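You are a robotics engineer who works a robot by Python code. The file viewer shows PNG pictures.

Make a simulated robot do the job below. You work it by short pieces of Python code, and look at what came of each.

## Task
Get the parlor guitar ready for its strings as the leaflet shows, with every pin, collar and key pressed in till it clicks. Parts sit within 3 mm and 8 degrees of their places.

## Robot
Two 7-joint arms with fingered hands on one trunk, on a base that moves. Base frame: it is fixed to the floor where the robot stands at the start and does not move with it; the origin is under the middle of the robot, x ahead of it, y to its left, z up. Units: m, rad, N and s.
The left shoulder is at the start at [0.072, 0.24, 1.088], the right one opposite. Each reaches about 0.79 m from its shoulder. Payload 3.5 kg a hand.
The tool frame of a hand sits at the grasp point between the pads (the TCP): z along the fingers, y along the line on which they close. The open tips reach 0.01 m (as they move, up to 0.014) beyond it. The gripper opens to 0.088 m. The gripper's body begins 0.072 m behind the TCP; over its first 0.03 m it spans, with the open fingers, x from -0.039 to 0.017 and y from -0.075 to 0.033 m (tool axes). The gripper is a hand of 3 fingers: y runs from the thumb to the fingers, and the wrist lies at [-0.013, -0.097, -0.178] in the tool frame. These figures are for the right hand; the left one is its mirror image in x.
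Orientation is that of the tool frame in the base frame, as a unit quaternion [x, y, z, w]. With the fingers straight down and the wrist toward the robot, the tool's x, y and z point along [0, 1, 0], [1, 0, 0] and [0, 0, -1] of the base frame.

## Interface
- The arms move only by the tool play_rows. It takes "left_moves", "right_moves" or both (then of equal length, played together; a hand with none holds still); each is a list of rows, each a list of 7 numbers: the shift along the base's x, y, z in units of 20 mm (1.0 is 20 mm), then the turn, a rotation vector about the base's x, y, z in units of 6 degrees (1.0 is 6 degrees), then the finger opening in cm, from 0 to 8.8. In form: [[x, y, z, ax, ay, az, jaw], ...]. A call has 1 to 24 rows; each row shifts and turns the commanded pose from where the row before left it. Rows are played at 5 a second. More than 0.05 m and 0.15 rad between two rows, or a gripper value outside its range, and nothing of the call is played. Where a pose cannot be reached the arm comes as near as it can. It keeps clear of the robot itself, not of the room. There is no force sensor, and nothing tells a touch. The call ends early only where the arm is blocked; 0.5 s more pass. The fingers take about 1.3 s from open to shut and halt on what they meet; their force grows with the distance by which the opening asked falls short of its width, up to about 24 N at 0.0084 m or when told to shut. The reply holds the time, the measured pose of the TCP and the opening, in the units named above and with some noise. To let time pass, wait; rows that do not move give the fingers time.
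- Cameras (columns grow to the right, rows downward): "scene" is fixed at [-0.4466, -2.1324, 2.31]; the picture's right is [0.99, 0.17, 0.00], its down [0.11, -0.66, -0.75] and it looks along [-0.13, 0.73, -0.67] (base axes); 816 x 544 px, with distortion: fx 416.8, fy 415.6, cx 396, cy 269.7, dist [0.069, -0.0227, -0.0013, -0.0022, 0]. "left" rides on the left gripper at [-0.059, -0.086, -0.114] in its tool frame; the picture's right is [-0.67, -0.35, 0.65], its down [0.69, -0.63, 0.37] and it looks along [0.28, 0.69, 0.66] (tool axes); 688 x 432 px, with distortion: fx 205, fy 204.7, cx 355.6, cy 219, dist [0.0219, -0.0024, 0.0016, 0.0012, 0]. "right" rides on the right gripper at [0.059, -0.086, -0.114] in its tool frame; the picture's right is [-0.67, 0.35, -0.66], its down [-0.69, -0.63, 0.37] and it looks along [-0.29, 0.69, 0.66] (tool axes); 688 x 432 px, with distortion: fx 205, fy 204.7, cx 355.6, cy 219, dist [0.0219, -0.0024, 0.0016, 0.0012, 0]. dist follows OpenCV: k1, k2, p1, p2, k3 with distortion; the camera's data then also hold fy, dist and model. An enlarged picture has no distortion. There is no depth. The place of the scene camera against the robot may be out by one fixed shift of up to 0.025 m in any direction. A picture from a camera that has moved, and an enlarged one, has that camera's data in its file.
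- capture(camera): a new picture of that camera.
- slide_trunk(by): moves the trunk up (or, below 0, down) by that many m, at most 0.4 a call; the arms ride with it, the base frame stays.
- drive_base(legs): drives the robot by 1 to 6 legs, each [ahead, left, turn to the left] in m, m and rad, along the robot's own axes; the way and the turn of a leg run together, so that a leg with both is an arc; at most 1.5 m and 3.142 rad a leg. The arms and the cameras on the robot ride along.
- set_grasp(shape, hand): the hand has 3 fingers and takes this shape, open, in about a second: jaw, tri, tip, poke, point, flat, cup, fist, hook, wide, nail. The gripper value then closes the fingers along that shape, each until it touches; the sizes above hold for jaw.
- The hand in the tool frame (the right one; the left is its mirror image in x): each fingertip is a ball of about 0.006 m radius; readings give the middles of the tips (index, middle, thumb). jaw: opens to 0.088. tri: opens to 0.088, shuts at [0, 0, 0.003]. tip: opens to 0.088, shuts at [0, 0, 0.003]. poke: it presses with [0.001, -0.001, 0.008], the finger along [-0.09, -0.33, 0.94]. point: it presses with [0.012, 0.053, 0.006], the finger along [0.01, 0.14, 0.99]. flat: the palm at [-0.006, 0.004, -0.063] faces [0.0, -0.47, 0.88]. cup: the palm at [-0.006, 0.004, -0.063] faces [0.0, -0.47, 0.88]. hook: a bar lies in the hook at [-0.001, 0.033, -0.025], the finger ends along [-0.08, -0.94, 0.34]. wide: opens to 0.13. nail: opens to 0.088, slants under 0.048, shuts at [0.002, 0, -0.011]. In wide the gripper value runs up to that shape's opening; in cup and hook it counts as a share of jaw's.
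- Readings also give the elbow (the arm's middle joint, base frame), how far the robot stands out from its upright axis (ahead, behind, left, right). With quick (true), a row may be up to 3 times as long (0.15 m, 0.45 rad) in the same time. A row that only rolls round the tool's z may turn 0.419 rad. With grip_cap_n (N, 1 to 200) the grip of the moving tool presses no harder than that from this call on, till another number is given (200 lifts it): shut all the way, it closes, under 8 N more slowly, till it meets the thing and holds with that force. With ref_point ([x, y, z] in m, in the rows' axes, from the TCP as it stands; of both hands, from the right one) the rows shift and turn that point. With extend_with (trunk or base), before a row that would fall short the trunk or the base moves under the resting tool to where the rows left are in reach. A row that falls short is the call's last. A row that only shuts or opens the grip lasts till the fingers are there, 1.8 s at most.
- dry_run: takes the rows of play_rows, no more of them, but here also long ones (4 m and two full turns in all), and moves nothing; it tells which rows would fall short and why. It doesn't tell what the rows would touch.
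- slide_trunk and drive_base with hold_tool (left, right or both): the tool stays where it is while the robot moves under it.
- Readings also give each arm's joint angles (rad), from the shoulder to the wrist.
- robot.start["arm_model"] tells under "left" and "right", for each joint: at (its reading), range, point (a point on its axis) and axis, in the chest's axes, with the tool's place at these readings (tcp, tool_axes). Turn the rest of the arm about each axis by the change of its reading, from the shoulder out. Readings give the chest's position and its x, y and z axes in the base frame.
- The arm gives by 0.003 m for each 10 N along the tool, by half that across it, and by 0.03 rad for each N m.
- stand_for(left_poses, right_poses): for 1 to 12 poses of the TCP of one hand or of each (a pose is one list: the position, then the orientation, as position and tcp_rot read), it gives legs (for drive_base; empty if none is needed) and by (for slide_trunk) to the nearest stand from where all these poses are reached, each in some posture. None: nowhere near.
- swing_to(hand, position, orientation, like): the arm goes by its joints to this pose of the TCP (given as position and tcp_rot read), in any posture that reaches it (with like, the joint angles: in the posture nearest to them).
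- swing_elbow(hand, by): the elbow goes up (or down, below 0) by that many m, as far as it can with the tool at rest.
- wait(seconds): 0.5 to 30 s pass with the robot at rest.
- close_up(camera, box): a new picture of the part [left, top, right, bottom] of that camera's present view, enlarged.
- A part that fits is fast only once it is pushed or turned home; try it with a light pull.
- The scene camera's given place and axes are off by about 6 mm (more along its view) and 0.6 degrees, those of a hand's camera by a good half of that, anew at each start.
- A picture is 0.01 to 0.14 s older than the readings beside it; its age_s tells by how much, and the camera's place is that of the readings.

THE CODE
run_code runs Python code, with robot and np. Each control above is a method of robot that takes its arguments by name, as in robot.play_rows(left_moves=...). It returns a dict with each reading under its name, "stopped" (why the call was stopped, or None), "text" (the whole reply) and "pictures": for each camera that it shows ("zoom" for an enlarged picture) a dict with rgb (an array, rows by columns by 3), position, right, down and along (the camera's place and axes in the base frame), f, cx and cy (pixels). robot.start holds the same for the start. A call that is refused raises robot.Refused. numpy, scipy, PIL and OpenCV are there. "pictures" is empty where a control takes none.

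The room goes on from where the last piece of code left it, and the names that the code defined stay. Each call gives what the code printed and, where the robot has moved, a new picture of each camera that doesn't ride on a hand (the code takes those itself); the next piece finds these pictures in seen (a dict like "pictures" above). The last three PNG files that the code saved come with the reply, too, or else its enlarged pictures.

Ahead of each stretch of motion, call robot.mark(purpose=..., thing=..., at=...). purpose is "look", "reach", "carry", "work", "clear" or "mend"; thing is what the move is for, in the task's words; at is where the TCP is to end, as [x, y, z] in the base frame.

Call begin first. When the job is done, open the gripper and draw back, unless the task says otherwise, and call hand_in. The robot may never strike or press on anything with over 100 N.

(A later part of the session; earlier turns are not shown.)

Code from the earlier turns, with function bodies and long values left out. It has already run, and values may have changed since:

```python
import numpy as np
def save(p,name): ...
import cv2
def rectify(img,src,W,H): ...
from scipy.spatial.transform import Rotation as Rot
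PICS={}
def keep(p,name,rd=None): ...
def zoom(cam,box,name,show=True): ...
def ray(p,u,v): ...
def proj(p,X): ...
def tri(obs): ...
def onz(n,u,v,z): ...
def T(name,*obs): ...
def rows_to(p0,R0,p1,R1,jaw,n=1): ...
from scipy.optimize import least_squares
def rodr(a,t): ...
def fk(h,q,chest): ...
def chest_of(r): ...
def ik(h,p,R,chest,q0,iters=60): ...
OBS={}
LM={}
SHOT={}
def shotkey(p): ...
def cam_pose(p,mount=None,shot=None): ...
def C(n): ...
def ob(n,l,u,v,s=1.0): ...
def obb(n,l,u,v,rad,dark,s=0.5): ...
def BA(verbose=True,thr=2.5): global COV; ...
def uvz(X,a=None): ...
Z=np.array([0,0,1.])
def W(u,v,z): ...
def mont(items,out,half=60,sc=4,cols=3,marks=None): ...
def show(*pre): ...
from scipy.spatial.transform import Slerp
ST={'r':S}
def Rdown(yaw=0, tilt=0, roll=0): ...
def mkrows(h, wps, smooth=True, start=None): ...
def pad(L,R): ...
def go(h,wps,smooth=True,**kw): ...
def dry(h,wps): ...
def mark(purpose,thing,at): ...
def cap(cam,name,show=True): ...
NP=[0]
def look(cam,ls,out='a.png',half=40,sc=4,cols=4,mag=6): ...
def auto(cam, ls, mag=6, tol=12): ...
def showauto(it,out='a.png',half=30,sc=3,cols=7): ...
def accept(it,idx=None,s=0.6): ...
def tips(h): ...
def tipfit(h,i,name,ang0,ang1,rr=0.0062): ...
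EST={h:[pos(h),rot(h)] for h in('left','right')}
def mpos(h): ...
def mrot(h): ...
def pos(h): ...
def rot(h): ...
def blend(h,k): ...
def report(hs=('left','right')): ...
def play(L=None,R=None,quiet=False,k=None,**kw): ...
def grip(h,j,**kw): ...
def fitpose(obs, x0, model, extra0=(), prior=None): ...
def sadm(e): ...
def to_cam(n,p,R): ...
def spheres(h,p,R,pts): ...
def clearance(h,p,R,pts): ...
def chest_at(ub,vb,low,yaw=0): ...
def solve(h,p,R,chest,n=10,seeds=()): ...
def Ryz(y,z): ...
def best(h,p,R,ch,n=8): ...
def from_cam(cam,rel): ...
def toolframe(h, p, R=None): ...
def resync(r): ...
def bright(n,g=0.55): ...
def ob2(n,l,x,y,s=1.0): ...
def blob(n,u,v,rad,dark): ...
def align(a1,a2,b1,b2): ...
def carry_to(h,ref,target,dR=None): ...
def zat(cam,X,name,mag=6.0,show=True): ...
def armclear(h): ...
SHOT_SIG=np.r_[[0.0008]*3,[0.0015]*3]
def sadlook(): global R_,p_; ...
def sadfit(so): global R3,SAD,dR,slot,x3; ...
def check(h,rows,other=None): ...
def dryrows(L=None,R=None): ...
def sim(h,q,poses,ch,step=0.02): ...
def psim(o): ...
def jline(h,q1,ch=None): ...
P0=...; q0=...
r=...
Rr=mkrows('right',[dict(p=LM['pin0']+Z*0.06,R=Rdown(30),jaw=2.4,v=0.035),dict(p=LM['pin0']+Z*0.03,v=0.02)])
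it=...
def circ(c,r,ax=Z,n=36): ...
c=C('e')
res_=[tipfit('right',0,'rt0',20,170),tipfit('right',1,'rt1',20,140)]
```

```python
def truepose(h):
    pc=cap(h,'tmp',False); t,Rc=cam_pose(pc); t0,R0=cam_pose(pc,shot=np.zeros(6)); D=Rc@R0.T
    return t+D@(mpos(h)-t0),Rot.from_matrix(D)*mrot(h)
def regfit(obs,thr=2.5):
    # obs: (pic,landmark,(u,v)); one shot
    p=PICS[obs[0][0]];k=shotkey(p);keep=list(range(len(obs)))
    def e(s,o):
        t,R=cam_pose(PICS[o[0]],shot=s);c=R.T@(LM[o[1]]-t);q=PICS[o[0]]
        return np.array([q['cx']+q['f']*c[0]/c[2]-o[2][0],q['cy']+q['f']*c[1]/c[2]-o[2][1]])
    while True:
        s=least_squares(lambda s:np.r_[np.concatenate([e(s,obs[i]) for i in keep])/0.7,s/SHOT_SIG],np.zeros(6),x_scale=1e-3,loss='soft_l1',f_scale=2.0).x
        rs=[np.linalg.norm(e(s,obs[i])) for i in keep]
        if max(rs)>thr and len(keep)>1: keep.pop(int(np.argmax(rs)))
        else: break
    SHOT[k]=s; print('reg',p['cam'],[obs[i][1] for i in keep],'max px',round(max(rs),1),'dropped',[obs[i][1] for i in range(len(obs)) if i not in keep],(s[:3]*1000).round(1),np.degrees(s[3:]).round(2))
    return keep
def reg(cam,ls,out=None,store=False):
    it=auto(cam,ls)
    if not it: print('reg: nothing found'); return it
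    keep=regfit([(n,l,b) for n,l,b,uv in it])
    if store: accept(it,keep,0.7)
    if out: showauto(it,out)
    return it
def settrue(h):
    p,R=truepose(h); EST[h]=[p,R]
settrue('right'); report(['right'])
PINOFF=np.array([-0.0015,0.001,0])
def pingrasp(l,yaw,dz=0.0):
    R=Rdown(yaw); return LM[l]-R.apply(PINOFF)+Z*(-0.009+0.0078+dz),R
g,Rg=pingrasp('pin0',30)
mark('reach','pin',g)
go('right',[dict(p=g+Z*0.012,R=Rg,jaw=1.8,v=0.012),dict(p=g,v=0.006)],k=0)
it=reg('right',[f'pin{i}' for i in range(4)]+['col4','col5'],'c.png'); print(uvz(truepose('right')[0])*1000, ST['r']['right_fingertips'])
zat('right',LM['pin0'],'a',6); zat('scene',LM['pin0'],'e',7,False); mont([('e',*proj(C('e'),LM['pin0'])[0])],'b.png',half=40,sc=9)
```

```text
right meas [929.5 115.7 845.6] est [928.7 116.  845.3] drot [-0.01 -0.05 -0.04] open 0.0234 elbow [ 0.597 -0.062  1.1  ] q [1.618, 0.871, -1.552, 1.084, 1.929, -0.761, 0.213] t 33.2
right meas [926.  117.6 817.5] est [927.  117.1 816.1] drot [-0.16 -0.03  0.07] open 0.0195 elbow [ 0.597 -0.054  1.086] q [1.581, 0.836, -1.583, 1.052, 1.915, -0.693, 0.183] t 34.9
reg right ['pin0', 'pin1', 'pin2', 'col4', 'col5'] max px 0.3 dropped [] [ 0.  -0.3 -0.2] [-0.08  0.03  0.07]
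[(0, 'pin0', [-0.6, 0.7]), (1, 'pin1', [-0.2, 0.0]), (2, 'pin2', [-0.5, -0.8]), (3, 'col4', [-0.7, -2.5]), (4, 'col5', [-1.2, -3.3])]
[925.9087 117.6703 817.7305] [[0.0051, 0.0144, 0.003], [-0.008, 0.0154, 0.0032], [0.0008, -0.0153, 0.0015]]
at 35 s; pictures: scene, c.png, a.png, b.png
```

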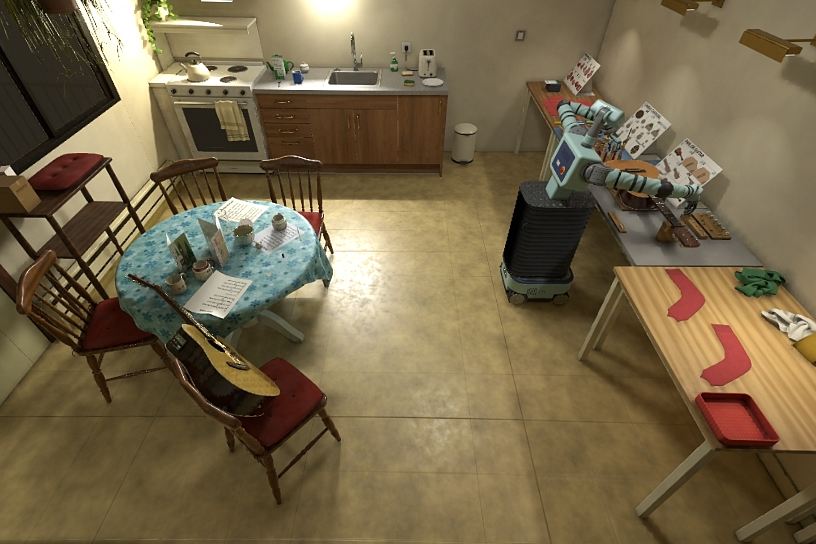

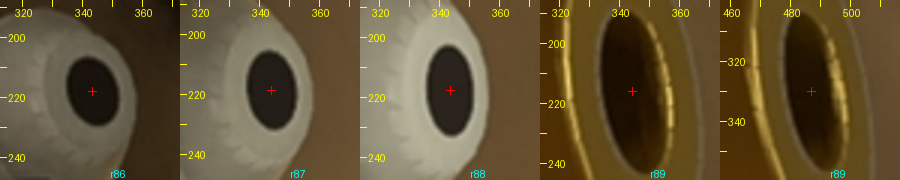

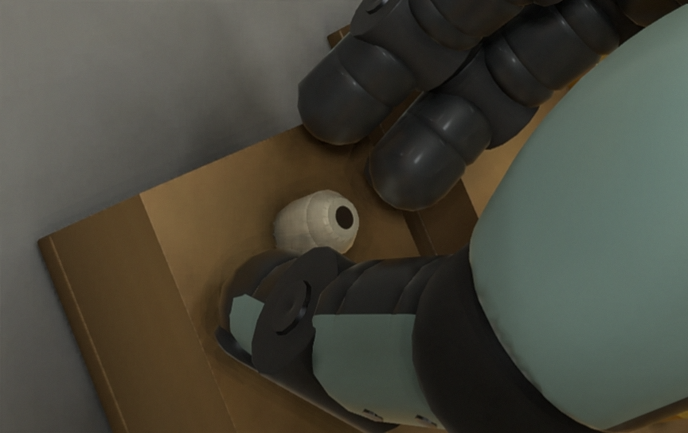

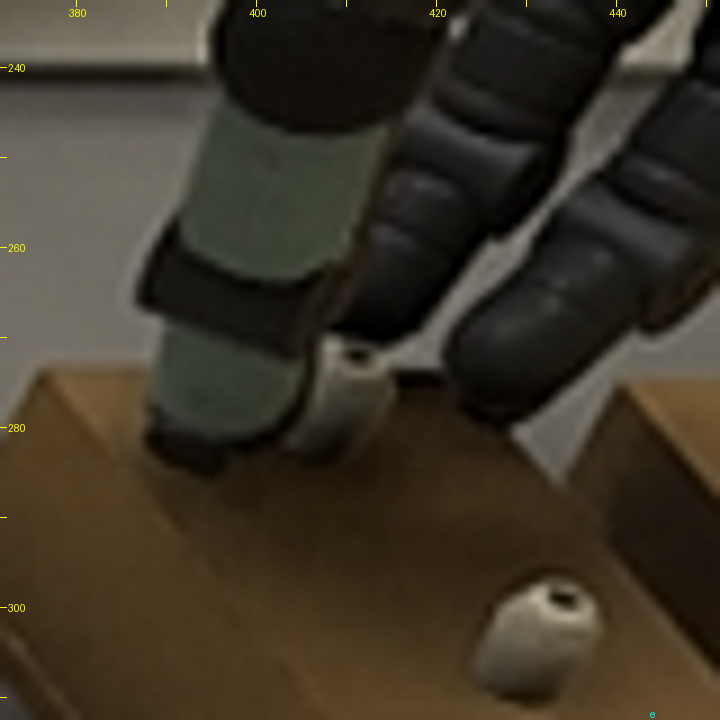

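```python
go('right',[dict(d=W(0.0006,-0.0003,-0.003),n=1)],k=0)
it=reg('right',[f'pin{i}' for i in range(4)]+['col4','col5']); print(uvz(truepose('right')[0])*1000, ST['r']['right_fingertips'])
zat('right',LM['pin0'],'a',6); zat('scene',LM['pin0'],'e',7,False); mont([('e',*proj(C('e'),LM['pin0'])[0])],'b.png',half=40,sc=9)
```

```text
right meas [927.1 117.5 815.9] est [927.6 116.8 813.1] drot [0.   0.   0.07] open 0.0195 elbow [ 0.596 -0.053  1.083] q [1.578, 0.836, -1.583, 1.054, 1.911, -0.688, 0.182] t 35.2
reg right ['pin0', 'pin1', 'pin2', 'col4', 'col5'] max px 0.3 dropped [] [-0.7  0.   0.5] [-0.04 -0.01  0.03]
[926.9421 117.7339 815.0926] [[0.0051, 0.0144, 0.003], [-0.008, 0.0154, 0.0032], [0.0008, -0.0153, 0.0015]]
at 35 s; pictures: scene, a.png, b.png
```

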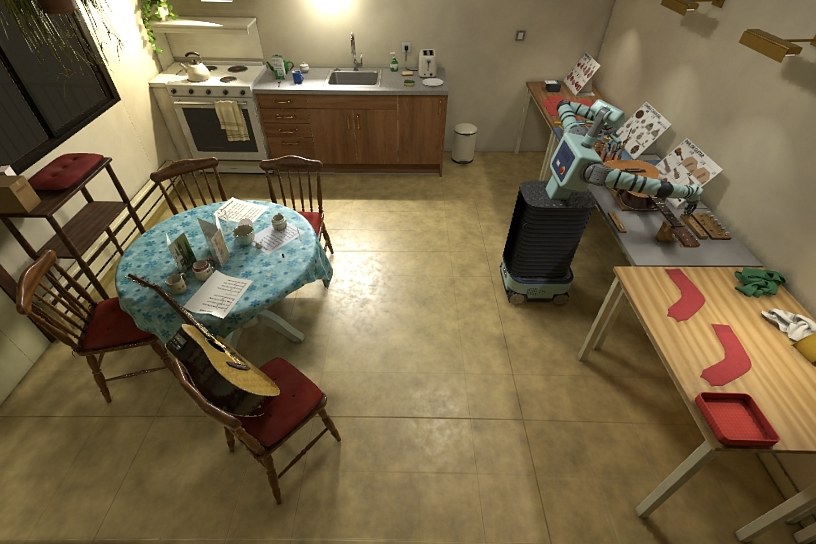

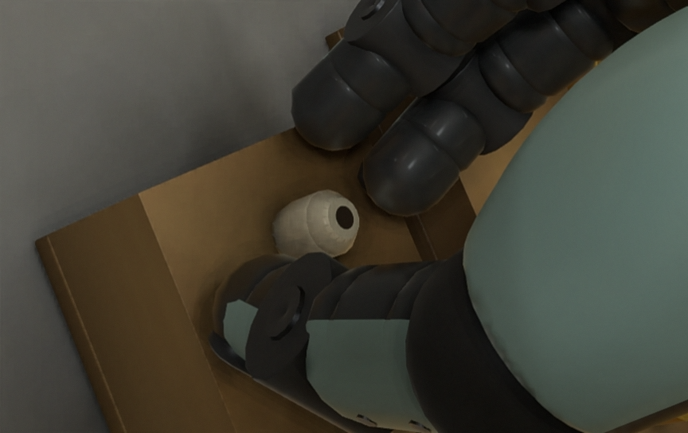

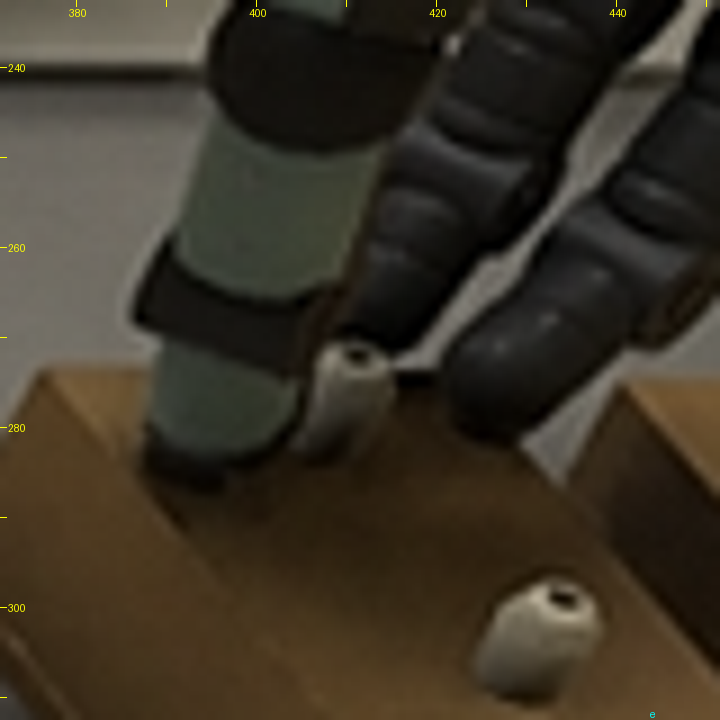

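```python
grip('right',0.0,grip_cap_n=8); print(ST['r']['right_fingertips'])
zat('right',LM['pin0'],'a',6)
mark('carry','pin',pos('right')+Z*0.035)
go('right',[dict(d=Z*0.018,v=0.006),dict(d=Z*0.017,v=0.009)],k=0); print(ST['r']['right_fingertips'])
it=reg('right',[f'pin{i}' for i in range(1,4)]+['col4','col5']); tp=truepose('right')[0]; print(uvz(tp)*1000)
zat('right',tp-Z*0.01,'b',6); zat('scene',tp,'e',7,False); mont([('e',*proj(C('e'),tp-Z*0.012)[0])],'c.png',half=40,sc=9)
```

```text
right meas [926.7 117.3 816.3] est [927.6 116.8 813.1] drot [-0.09  0.06  0.07] open 0.0069 elbow [ 0.596 -0.053  1.083] q [1.578, 0.834, -1.581, 1.051, 1.915, -0.691, 0.18] t 35.9
[[0.0045, 0.0079, 0.0031], [-0.0088, 0.0089, 0.0026], [0.0, -0.0119, 0.0025]]
right meas [926.9 116.9 849.4] est [927.6 116.8 848.1] drot [ 0.38 -0.26 -0.08] open 0.0 elbow [ 0.593 -0.062  1.102] q [1.625, 0.88, -1.564, 1.101, 1.929, -0.745, 0.22] t 37.7
[[0.0045, -0.0036, 0.0009], [-0.0098, 0.0056, 0.0038], [-0.0003, -0.0063, 0.0025]]
reg right ['pin1', 'pin2', 'pin3', 'col4', 'col5'] max px 0.5 dropped [] [-0.9  0.9  0.1] [-0.1  -0.03  0.1 ]
[926.0481 116.3426 848.228 ]
at 38 s; pictures: scene, a.png, b.png, c.png
```

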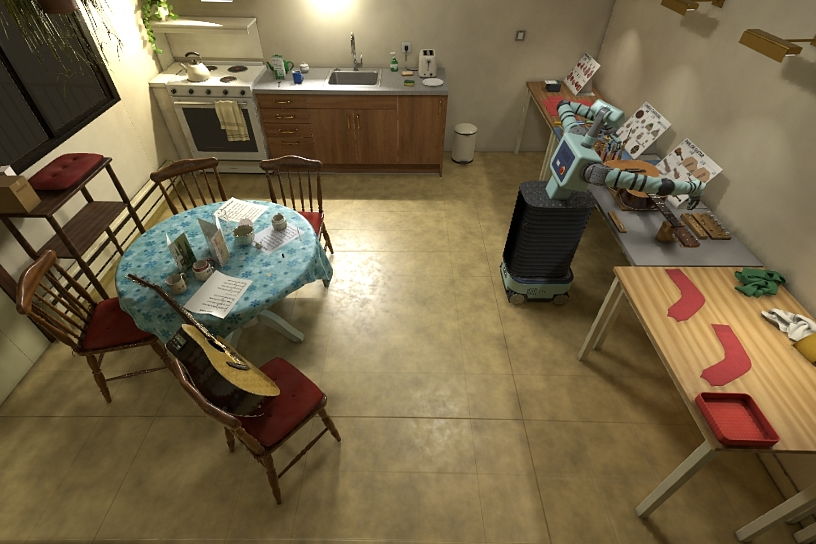

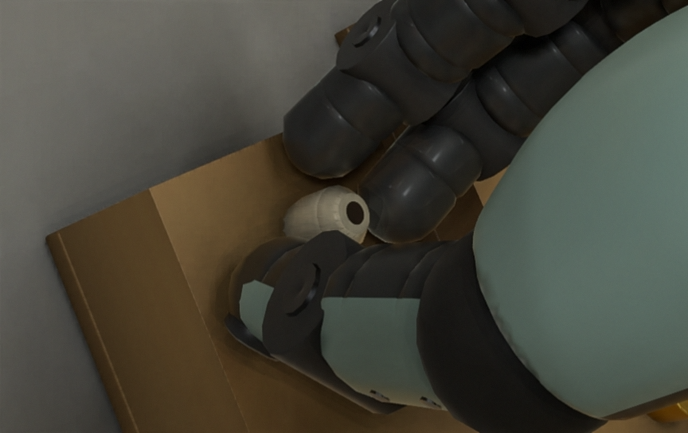

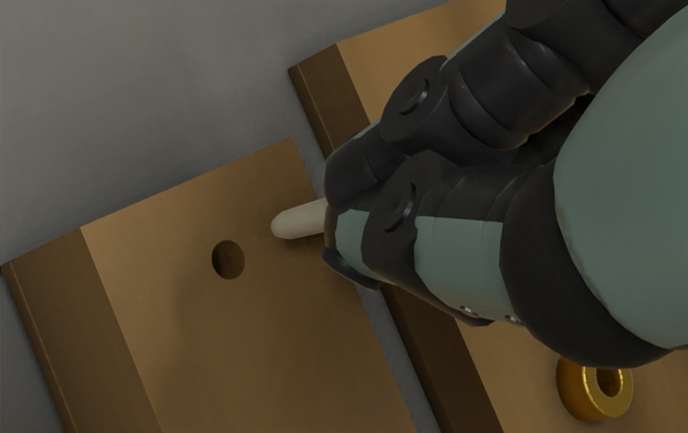

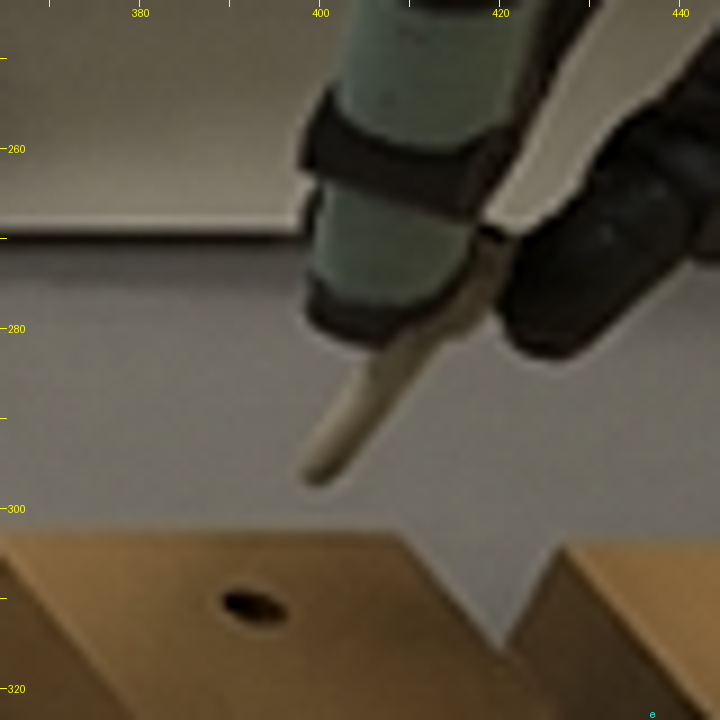

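```python
PICS['p0r']=PICS['b'];PICS['p0s']=PICS['e']
mont([('p0r',295,222),('p0s',408,284)],'a.png',half=40,sc=8,cols=2)
cap('left','l9',False); print(proj(C('l9'),tp)); zat('left',tp-Z*0.01,'p0l',6)
```

```text
[[353.8984  79.9163]]
at 38 s; pictures: a.png, p0l.png
```

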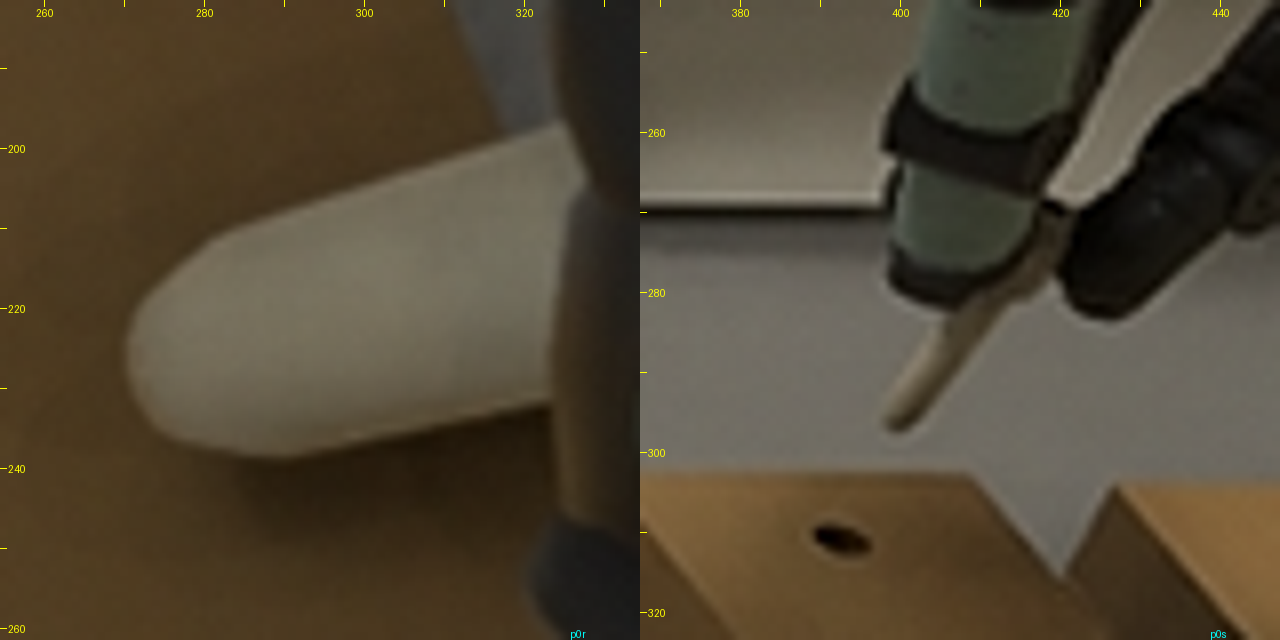

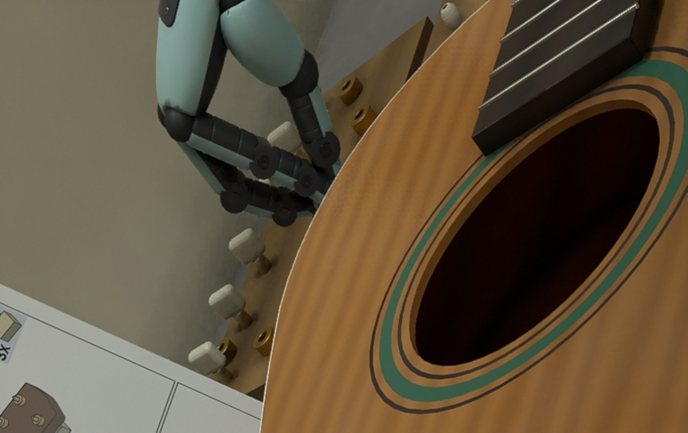

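```python
def pinfit(views):
    X,e=tri([(C(n),*t) for n,t,a in views]);Ns=[]
    for n,t,a in views:
        o,d1=ray(C(n),*t);o,d2=ray(C(n),*a);N=np.cross(d1,d2);Ns.append(N/np.linalg.norm(N))
    ax=np.cross(Ns[0],Ns[1]);sn=np.linalg.norm(ax);ax/=sn
    if ax[2]<0:ax=-ax
    return X,ax,e,sn
X,ax,e,sn=pinfit([('p0r',(279,225.8),(320,215.5)),('p0s',(400,295.2),(410,282.5))])
tp,tR=truepose('right'); print(uvz(X)*1000,uvz(ax),np.degrees(np.arccos(ax[2])),e,sn,'tool',tR.inv().apply(X-tp)*1000,tR.inv().apply(ax))
```

```text
[928.1537 118.1424 822.7577] [ 0.1097 -0.0955  0.9894] 8.363942208613718 [0.4, 0.4] 0.840542982040234 tool [ 0.4046  2.5655 25.4885] [-0.1331  0.0538 -0.9896]
at 38 s; pictures: none, as the robot has not moved
```

```python
def rotbetween(a,b):
    a=a/np.linalg.norm(a);b=b/np.linalg.norm(b);c=np.cross(a,b);s=np.linalg.norm(c)
    return Rot.identity() if s<1e-9 else Rot.from_rotvec(c/s*np.arctan2(s,a@b))
HELD=dict(tip=tR.inv().apply(X-tp),ax=tR.inv().apply(ax))
def place_pose(R0,tip_target,axis=Z):
    R=rotbetween(R0.apply(HELD['ax']),axis)*R0
    return tip_target-R.apply(HELD['tip']),R
def carry_pin(i,yaw=70,hov=0.010):
    p,R=place_pose(Rdown(yaw),LM[f'bh{i}']+Z*hov); a=pos('right'); Ra=rot('right'); sl=Slerp([0,1],Rot.concatenate([Ra,R]))
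    Rr=mkrows('right',[dict(p=np.r_[a[:2],0.915]+W(-0.012,0.012,0),R=sl(0.12),v=0.036),dict(p=np.r_[(a[:2]*0.72+p[:2]*0.28),0.972],R=sl(0.4)),dict(p=p+W(0.012,-0.03,0.025),R=R),dict(p=p,v=0.018)])
    check('right',Rr)
    if dryrows(R=Rr):
        mark('carry','pin',p-Z*0.025); play(R=Rr); return True
settrue('right'); carry_pin(0)
def heldviews(cams=('right','left'),out='a.png',half=50,sc=6,back=0.008,extra=()):
    X=pos('right')+rot('right').apply(HELD['tip']+HELD['ax']*back); its=[]
    for cam in cams:
        NP[0]+=1;n=f'{cam[0]}{NP[0]}';zat(cam,X,n,6 if cam!='scene' else 7,False); its.append((n,*proj(C(n),X)[0]))
    mont(its,out,half,sc,3); print([i[0] for i in its]); return [i[0] for i in its]
ns=heldviews(); save(PICS[ns[0]],'b.png'); save(PICS[ns[1]],'c.png'); print(ST['r']['right_fingertips'])
```

```text
right 16 rows; least clearance (0.051, 'knuckle/leaf', 1) ik err 0.0002 end elbow [0.61 0.11 1.18] q [ 2.04  0.38 -1.58  1.54  1.59 -0.81  0.75]
every row is in reach
right meas [697.5 488.9 942.9] est [696.4 487.2 940.6] drot [-0.17  0.04  0.06] open 0.0 elbow [0.61  0.115 1.187] q [2.051, 0.384, -1.583, 1.553, 1.593, -0.812, 0.754] t 41.4
['r98', 'l99']
[[0.0048, -0.001, 0.0013], [-0.0105, 0.0074, 0.004], [0.0004, -0.0042, 0.0022]]
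at 41 s; pictures: scene, a.png, b.png, c.png
```

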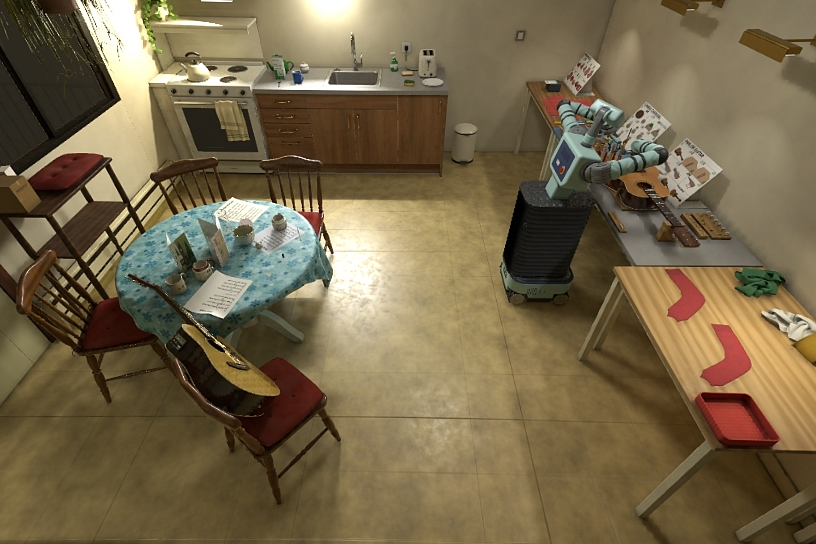

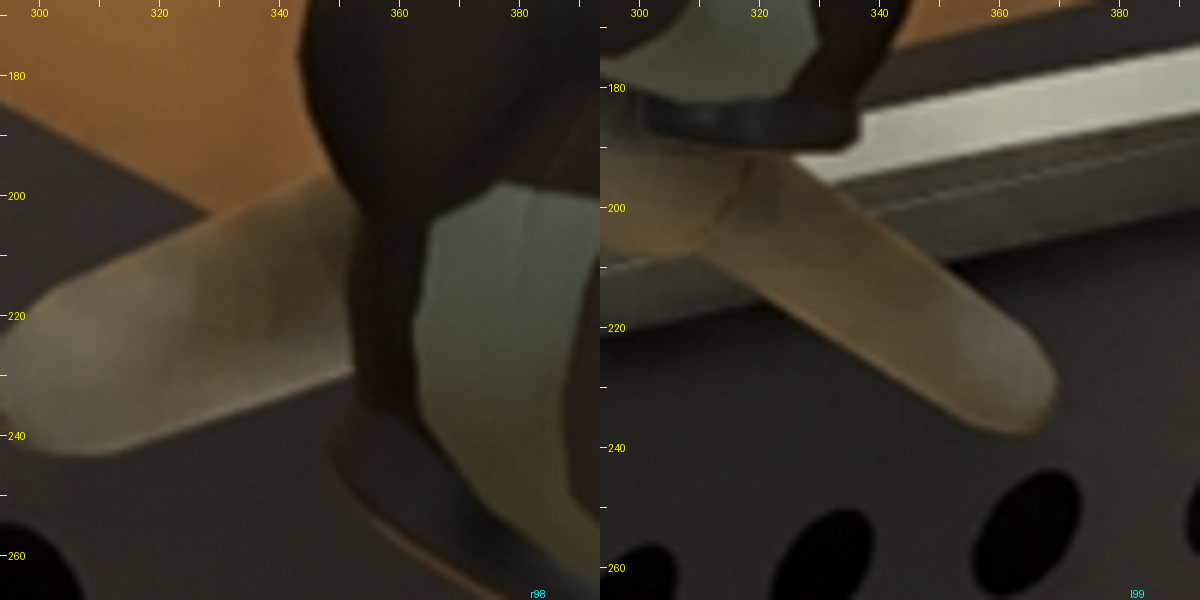

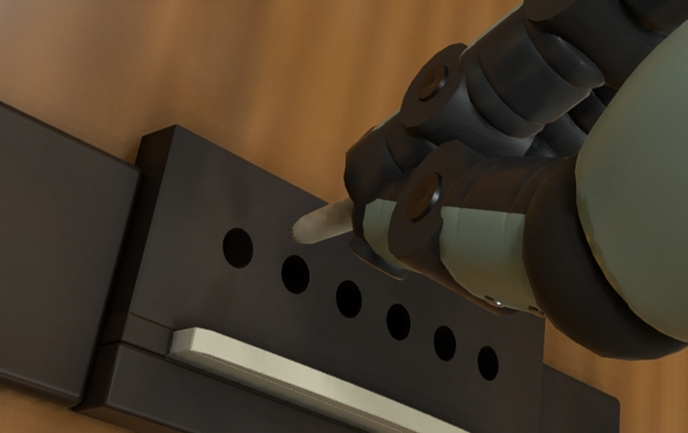

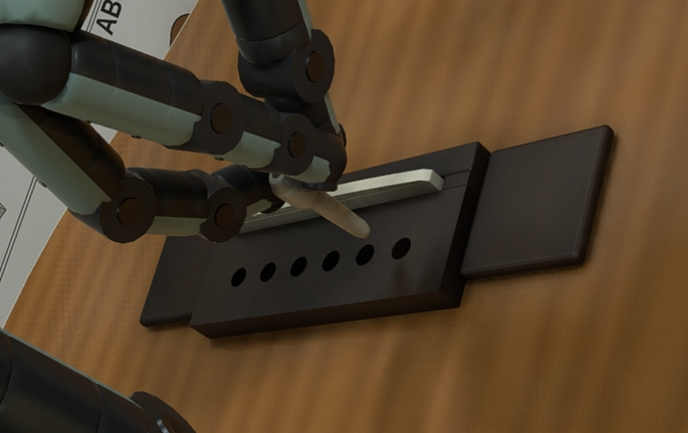

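```python
from scipy.ndimage import map_coordinates
def hullpts(c,tip,ax,prof):
    P=np.vstack([circ(tip+ax*h,r,ax,48) for h,r in prof]); uv=proj(c,P).astype(np.float32)
    idx=cv2.convexHull(uv,returnPoints=False)[:,0]; return uv[idx].astype(float),np.repeat([h for h,r in prof],48)[idx]
def sdist(poly,pts):
    a=poly;b=np.roll(poly,-1,0);d=b-a;L=np.linalg.norm(d,axis=1);ok=L>1e-4;a,d,L=a[ok],d[ok],L[ok];n=np.stack([d[:,1],-d[:,0]],1)/L[:,None]
    if ((a.mean(0)-a)*n).sum(1).mean()>0:n=-n
    return ((pts[:,None,:]-a[None])*n[None]).sum(2).max(1)
def edges(n,poly,hs,hmax,rng_,sign=-1,step=2.0):
    g=cv2.GaussianBlur(np.sqrt(np.asarray(PICS[n]['rgb']).astype(np.float32)),(0,0),0.7);out=[];cen=poly.mean(0)
    for a,b,ha,hb in zip(poly,np.roll(poly,-1,0),hs,np.roll(hs,-1)):
        L=np.linalg.norm(b-a)
        if L<1e-3: continue
        nn=np.array([b[1]-a[1],a[0]-b[0]])/L
        if nn@(cen-a)>0:nn=-nn
        m=max(1,int(L/step))
        for t in (np.arange(m)+0.5)/m:
            if ha+(hb-ha)*t>hmax: continue
            p=a+(b-a)*t;s=np.arange(-rng_,rng_+0.01,0.25);xs=p[0]+s*nn[0];ys=p[1]+s*nn[1]
            pr=np.stack([map_coordinates(g[...,k],[ys,xs],order=1) for k in range(3)],1);d=np.gradient(pr,axis=0)
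            mag=np.linalg.norm(d,axis=1)*np.exp(-s**2/(2*(rng_*1.0)**2));k=mag.argmax()
            if 0<k<len(s)-1 and mag[k]>0.06: out.append((xs[k],ys[k]))
    return np.array(out)
def revfit(ns,tip,ax,proff,hmax,e0=(),rngs=(6,3,2),out='a.png',half=50,sc=6,back=0.008,axprior=0.3):
    a=np.cross(ax,[0.3,0.9,0.1]);a/=np.linalg.norm(a);b=np.cross(ax,a);x=np.r_[tip,0,0,e0];cs=[C(n) for n in ns];x0=x.copy()
    def un(x):
        d=ax+x[3]*a+x[4]*b;return x[:3],d/np.linalg.norm(d),proff(x[5:])
    for rg in rngs:
        E=[edges(n,*hullpts(c,*un(x)),hmax,rg) for n,c in zip(ns,cs)]
        def f(x): return np.concatenate([sdist(hullpts(c,*un(x))[0],e) for c,e in zip(cs,E) if len(e)]+[(x[:3]-x0[:3])/0.01,x[3:5]/axprior,(x[5:]-x0[5:])/0.001])
        s=least_squares(f,x,x_scale=np.r_[[1e-3]*3,0.05,0.05,[1e-3]*len(e0)],diff_step=None,jac=lambda x:np.stack([(f(x+d)-f(x-d))/(2*np.abs(d).sum()) for d in np.diag(np.r_[[2e-5]*3,1e-3,1e-3,[2e-5]*len(e0)])],1),loss='cauchy',f_scale=0.5,max_nfev=25);x=s.x
    t,d,pf=un(x);print('edge fit: n',[len(e) for e in E],'median res',np.median(np.abs(s.fun)).round(2),'extra',(x[5:]*1000).round(2))
    if out: mont([(n,*proj(c,t+d*back)[0],list(hullpts(c,t,d,pf)[0][::4])) for n,c in zip(ns,cs)],out,half,sc,3)
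    return t,d
BH_=[f'bh{i}' for i in range(6)]
BHL=BH_
reg('right',BHL,store=True);reg('left',BHL,store=True)
X,ax,e,sn=pinfit([('r98',(300,231.7),(350,212.5)),('l99',(363,230.3),(318.5,199.8))]); print(uvz(X-LM['bh0'])*1000,uvz(ax),e)
pf=lambda e:[(0,e[0]),(e[3],e[1]),(0.02,e[2])]
t,d=revfit(ns,X-ax*0.001,ax,pf,0.014,[0.0012,0.002,0.0026,0.0025],half=55); print(uvz(t-LM['bh0'])*1000,uvz(d))
```

```text
reg right ['bh0', 'bh1', 'bh2', 'bh3', 'bh4', 'bh5'] max px 0.4 dropped [] [0.6 0.2 0.8] [ 0.01  0.   -0.  ]
reg left ['bh0', 'bh1', 'bh2', 'bh3', 'bh4', 'bh5'] max px 0.2 dropped [] [0.3 1.  0.2] [-0.06  0.02  0.  ]
[ 1.9391  1.1841 10.8575] [-0.032   0.0848  0.9959] [0.1, 0.1]
edge fit: n [81, 71] median res 0.13 extra [1.53 2.05 2.5  1.75]
[ 2.0613  1.2207 10.5279] [-0.0285  0.0873  0.9958]
at 41 s; pictures: a.png
```

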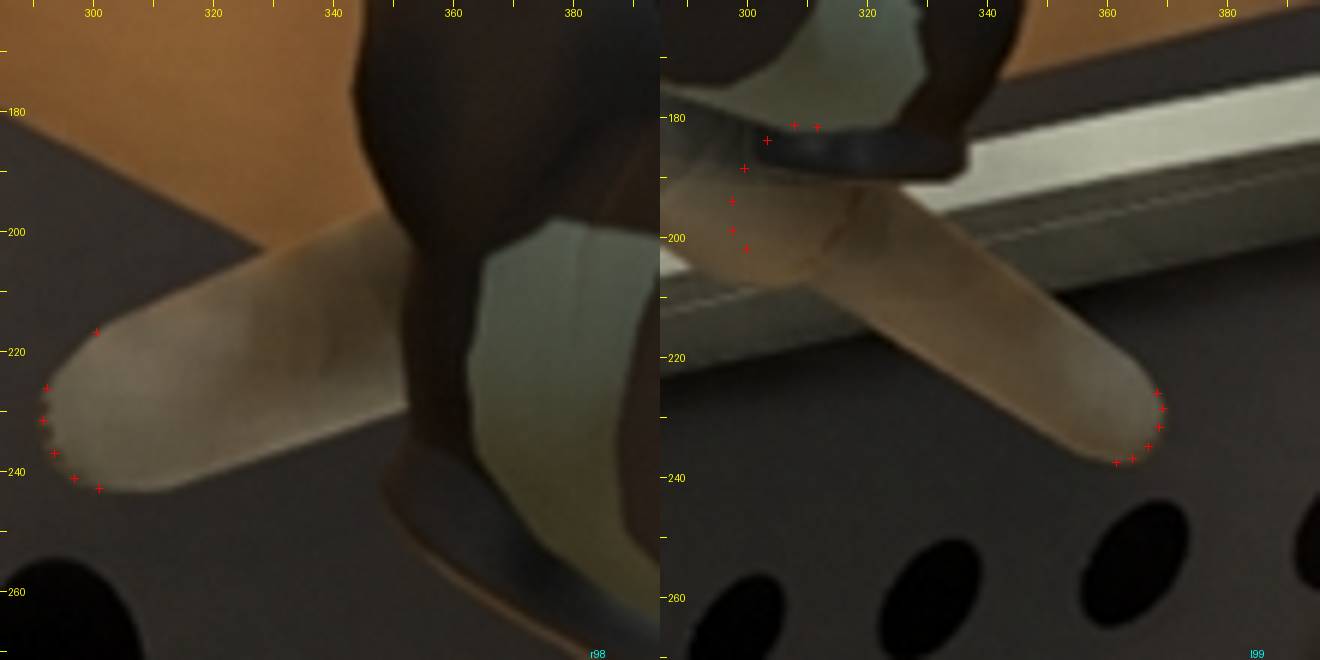

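```python
PINPROF=[(0,0.00153),(0.00175,0.00205),(0.02,0.0025)]
def sethold(t,d):
    settrue('right'); HELD['tip']=rot('right').inv().apply(t-pos('right')); HELD['ax']=rot('right').inv().apply(d)
def insert_pin(i,depth=0.010):
    p,R=place_pose(rot('right'),LM[f'bh{i}']+Z*0.003)
    mark('carry','pin',p-Z*(0.003+depth))
    go('right',[dict(p=p,R=R,n=2),dict(p=p-Z*(0.003+depth),v=0.0045)],k=0)
sethold(t,d); insert_pin(0)
ns=heldviews(back=0.015); save(PICS[ns[1]],'c.png'); print(ST['r']['right_fingertips'])
```

```text
right meas [696.4 483.7 923. ] est [697.1 485.7 922.1] drot [ 0.01 -0.09  0.01] open 0.0 elbow [0.617 0.096 1.167] q [1.96, 0.419, -1.58, 1.6, 1.447, -0.716, 0.805] t 43.1
['r102', 'l103']
[[0.0041, -0.0008, 0.0028], [-0.0105, 0.0074, 0.004], [-0.0001, -0.0027, 0.0021]]
at 43 s; pictures: scene, a.png, c.png
```

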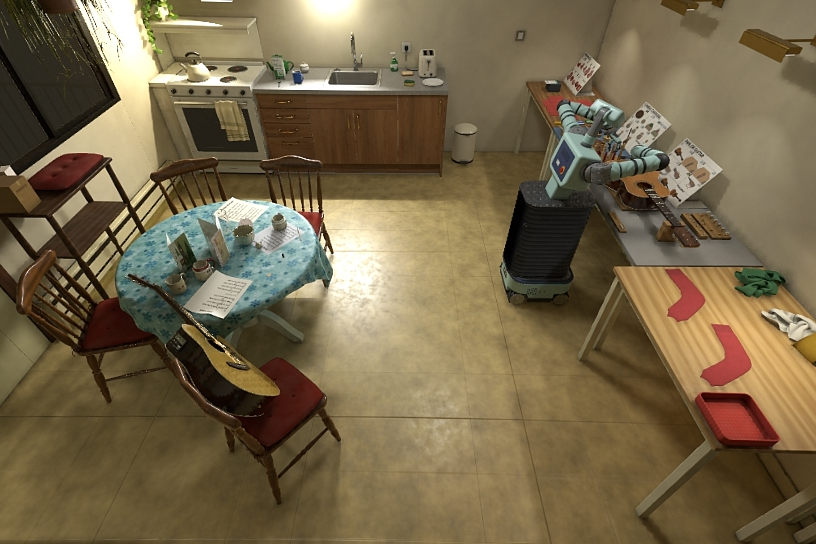

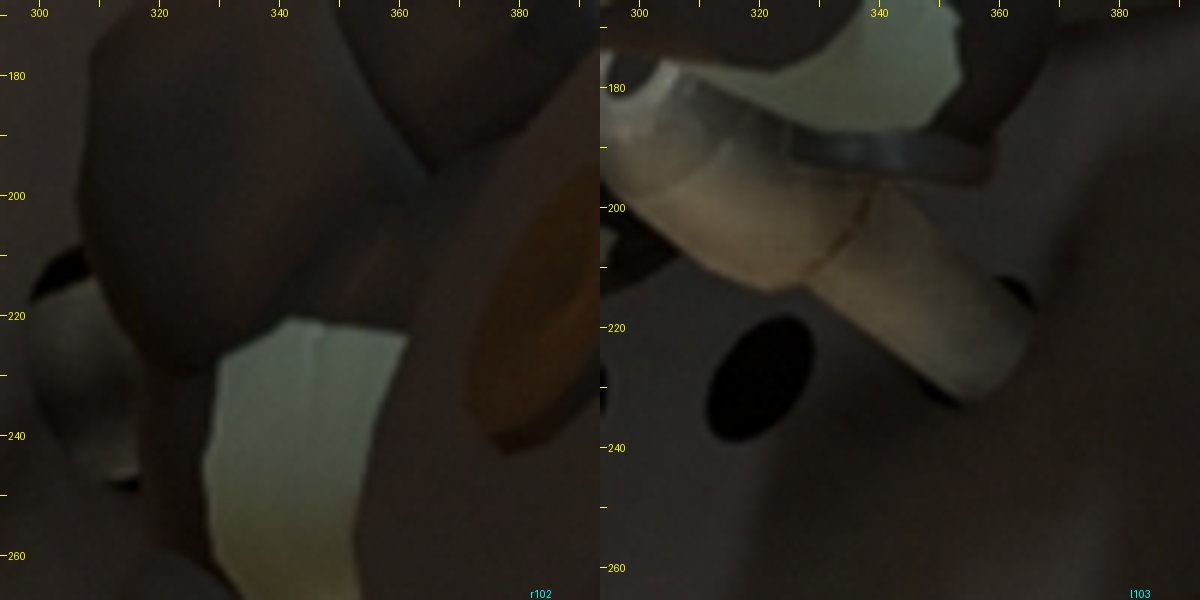

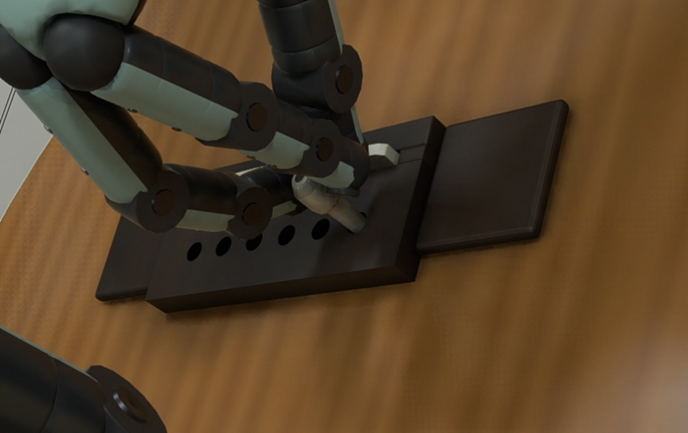

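```python
mark('clear','pin',pos('right')+Z*0.012)
go('right',[dict(d=0*Z,jaw=2.4,n=2),dict(d=Z*0.012,R=Rdown(75),n=3)],smooth=False)
zat('left',LM['bh0'],'b',6); zat('right',LM['bh0'],'c',6); print(ST['r']['right_fingertips'])
```

```text
right meas [694.9 484.7 933.3] est [697.1 485.7 934.1] drot [ 0.09 -0.14  0.16] open 0.0236 elbow [0.613 0.11  1.169] q [1.991, 0.38, -1.548, 1.447, 1.911, -0.819, 0.412] t 45.4
[[0.005, 0.0185, 0.0037], [-0.0089, 0.0183, 0.0034], [0.0003, -0.019, 0.0027]]
at 45 s; pictures: scene, b.png, c.png
```

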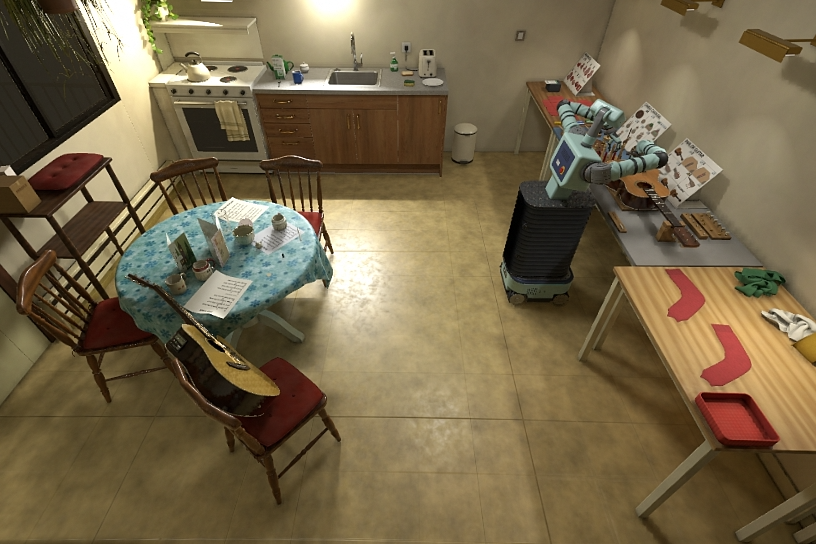

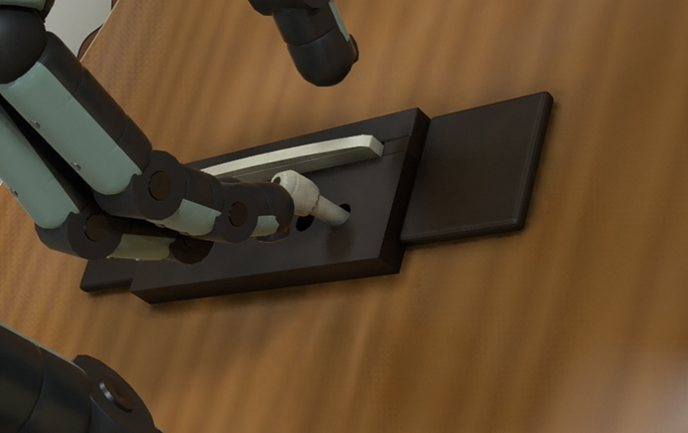

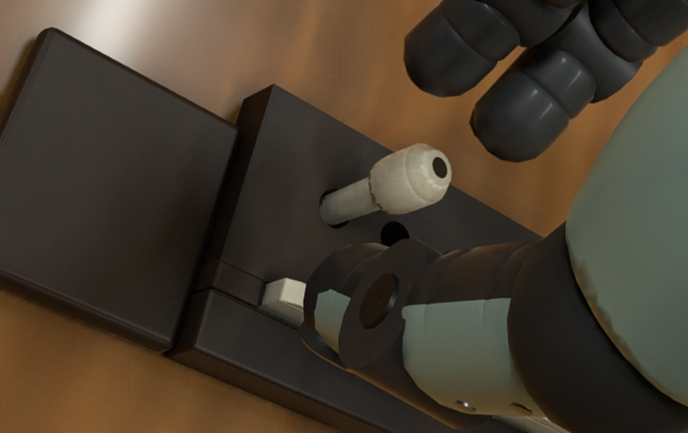

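```python
PICS['q0l']=PICS['b'];PICS['q0r']=PICS['c']
reg('left',['bh2','bh3','bh1','dot3'],'d.png'); 
mont([('q0l',310,197),('q0r',385,185)],'a.png',half=70,sc=5,cols=2)
```

```text
reg left ['bh1'] max px 0.1 dropped ['bh2', 'bh3'] [ 0.8 -0.  -0. ] [0.   0.04 0.01]
[(0, 'bh2', [28.9, -5.3]), (1, 'bh3', [-4.2, -19.7]), (2, 'bh1', [-4.4, 0.2])]
at 45 s; pictures: d.png, a.png
```

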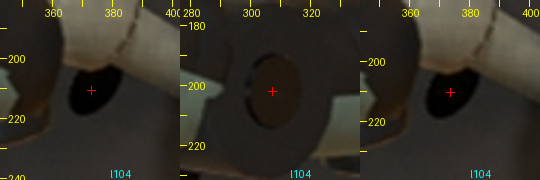

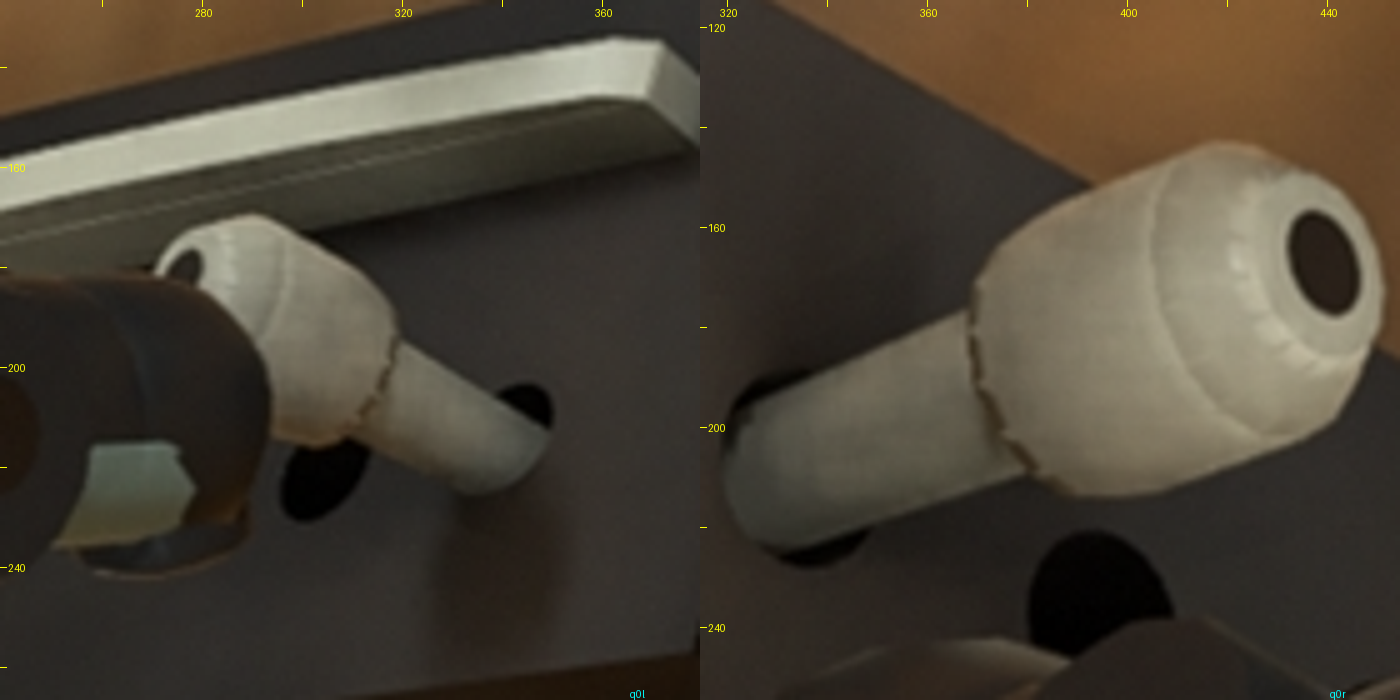

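```python
LM['sa_nn']=tri([(C('l75'),0,0),(C('r76'),1,1)])[0]; del LM['sa_nn']
regfit([('q0l','bh0',(339.7,214.3)),('q0l','bh1',(304.5,220.0))]); regfit([('q0r','bh0',(335.3,208.3)),('q0r','bh1',(394.3,239.5))])
X,e=tri([(C('q0l'),275.8,181),(C('q0r'),439.3,167)]); print(uvz(X-LM['bh0'])*1000,e)
X2,ax,e,sn=pinfit([('q0l',(275.8,181),(335,213)),('q0r',(439.3,167),(335,210))]); print(uvz(ax))
```

```text
reg left ['bh0', 'bh1'] max px 0.5 dropped [] [ 0.8  0.4 -0. ] [-0.02  0.04  0.01]
reg right ['bh0', 'bh1'] max px 0.7 dropped [] [ 1.2  1.1 -0.4] [-0.04  0.04 -0.01]
[ 2.3021  2.3179 19.7763] [0.1, 0.1]
[0.0886 0.1081 0.9902]
at 45 s; pictures: none, as the robot has not moved
```

```python
THUMB=np.array([0.0003,-0.0187,0.0066])
settrue('right'); R=rot('right')
def thumb_at(P,R): return P-R.apply(THUMB)
home=LM['bh0']+Z*0.009
mark('work','pin',thumb_at(home,R))
go('right',[dict(p=(pos('right')+thumb_at(X,R))/2+Z*0.005,n=1),dict(p=thumb_at(X+Z*0.002,R),n=2)],k=0)
zat('left',LM['bh0'],'b',6); zat('right',LM['bh0'],'c',6)
```

```text
right meas [707.2 511.8 933.7] est [707.9 510.1 933.9] drot [-0.1   0.07  0.03] open 0.0236 elbow [0.607 0.139 1.158] q [1.979, 0.279, -1.513, 1.286, 1.967, -0.866, 0.342] t 46.7
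at 47 s; pictures: scene, b.png, c.png
```

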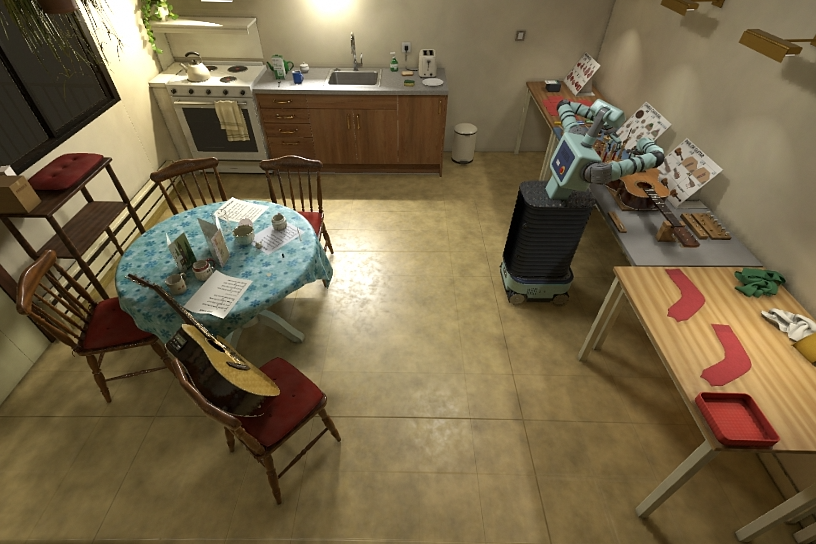

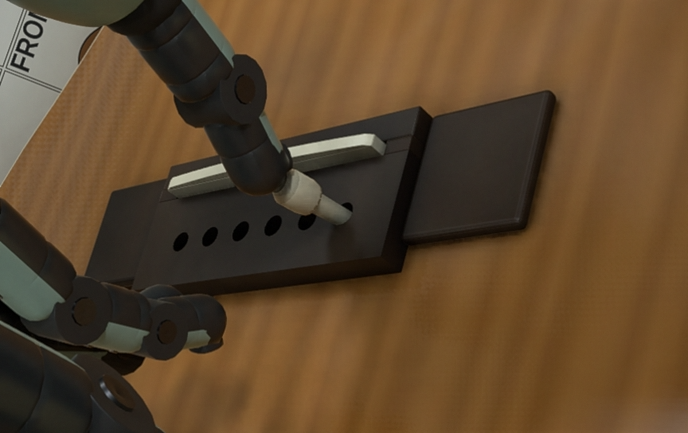

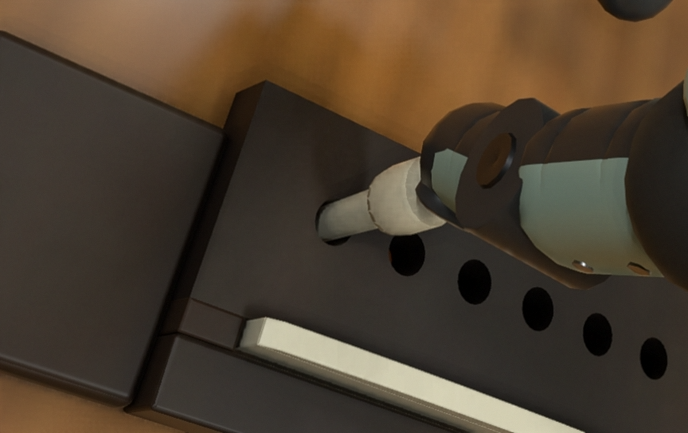

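```python
reg('left',BHL[2:]);reg('right',BHL[2:]); settrue('right')
Tb,e=tri([(C('b'),257.5,166.5),(C('c'),472,156)]); print(uvz(Tb-X)*1000,e,rot('right').inv().apply(Tb-pos('right'))*1000)
R=rot('right')
go('right',[dict(p=thumb_at(home+Z*0.004,R),v=0.004),dict(p=thumb_at(home-Z*0.003,R),v=0.0035)],k=0)
reg('right',BHL[2:]); print('true',uvz(truepose('right')[0]-thumb_at(home,R))*1000,ST['r']['right_fingertips'])
zat('left',LM['bh0'],'b',6); zat('right',LM['bh0'],'c',6)
```

```text
reg left ['bh2', 'bh3', 'bh4', 'bh5'] max px 0.3 dropped [] [0.4 0.5 0.1] [-0.04  0.02 -0.  ]
reg right ['bh2', 'bh3', 'bh4', 'bh5'] max px 0.2 dropped [] [ 1.  -0.4  0.2] [ 0.02  0.03 -0.02]
[-2.0443  1.5789  7.9572] [0.4, 0.4] [  1.9733 -19.9055   1.2579]
right meas [704.2 507.6 922. ] est [705.6 507.8 918.1] drot [-0.02  0.03 -0.25] open 0.0259 elbow [0.609 0.136 1.152] q [1.958, 0.283, -1.525, 1.3, 1.937, -0.846, 0.349] t 48.2
reg right ['bh4', 'bh5'] max px 1.1 dropped ['bh2', 'bh3'] [0.5 0.7 0.1] [-0.01  0.01 -0.01]
true [-0.6437 -0.704   0.9751] [[0.005, 0.0185, 0.0037], [-0.0089, 0.0183, 0.0034], [0.001, -0.0175, 0.0019]]
at 48 s; pictures: scene, b.png, c.png
```

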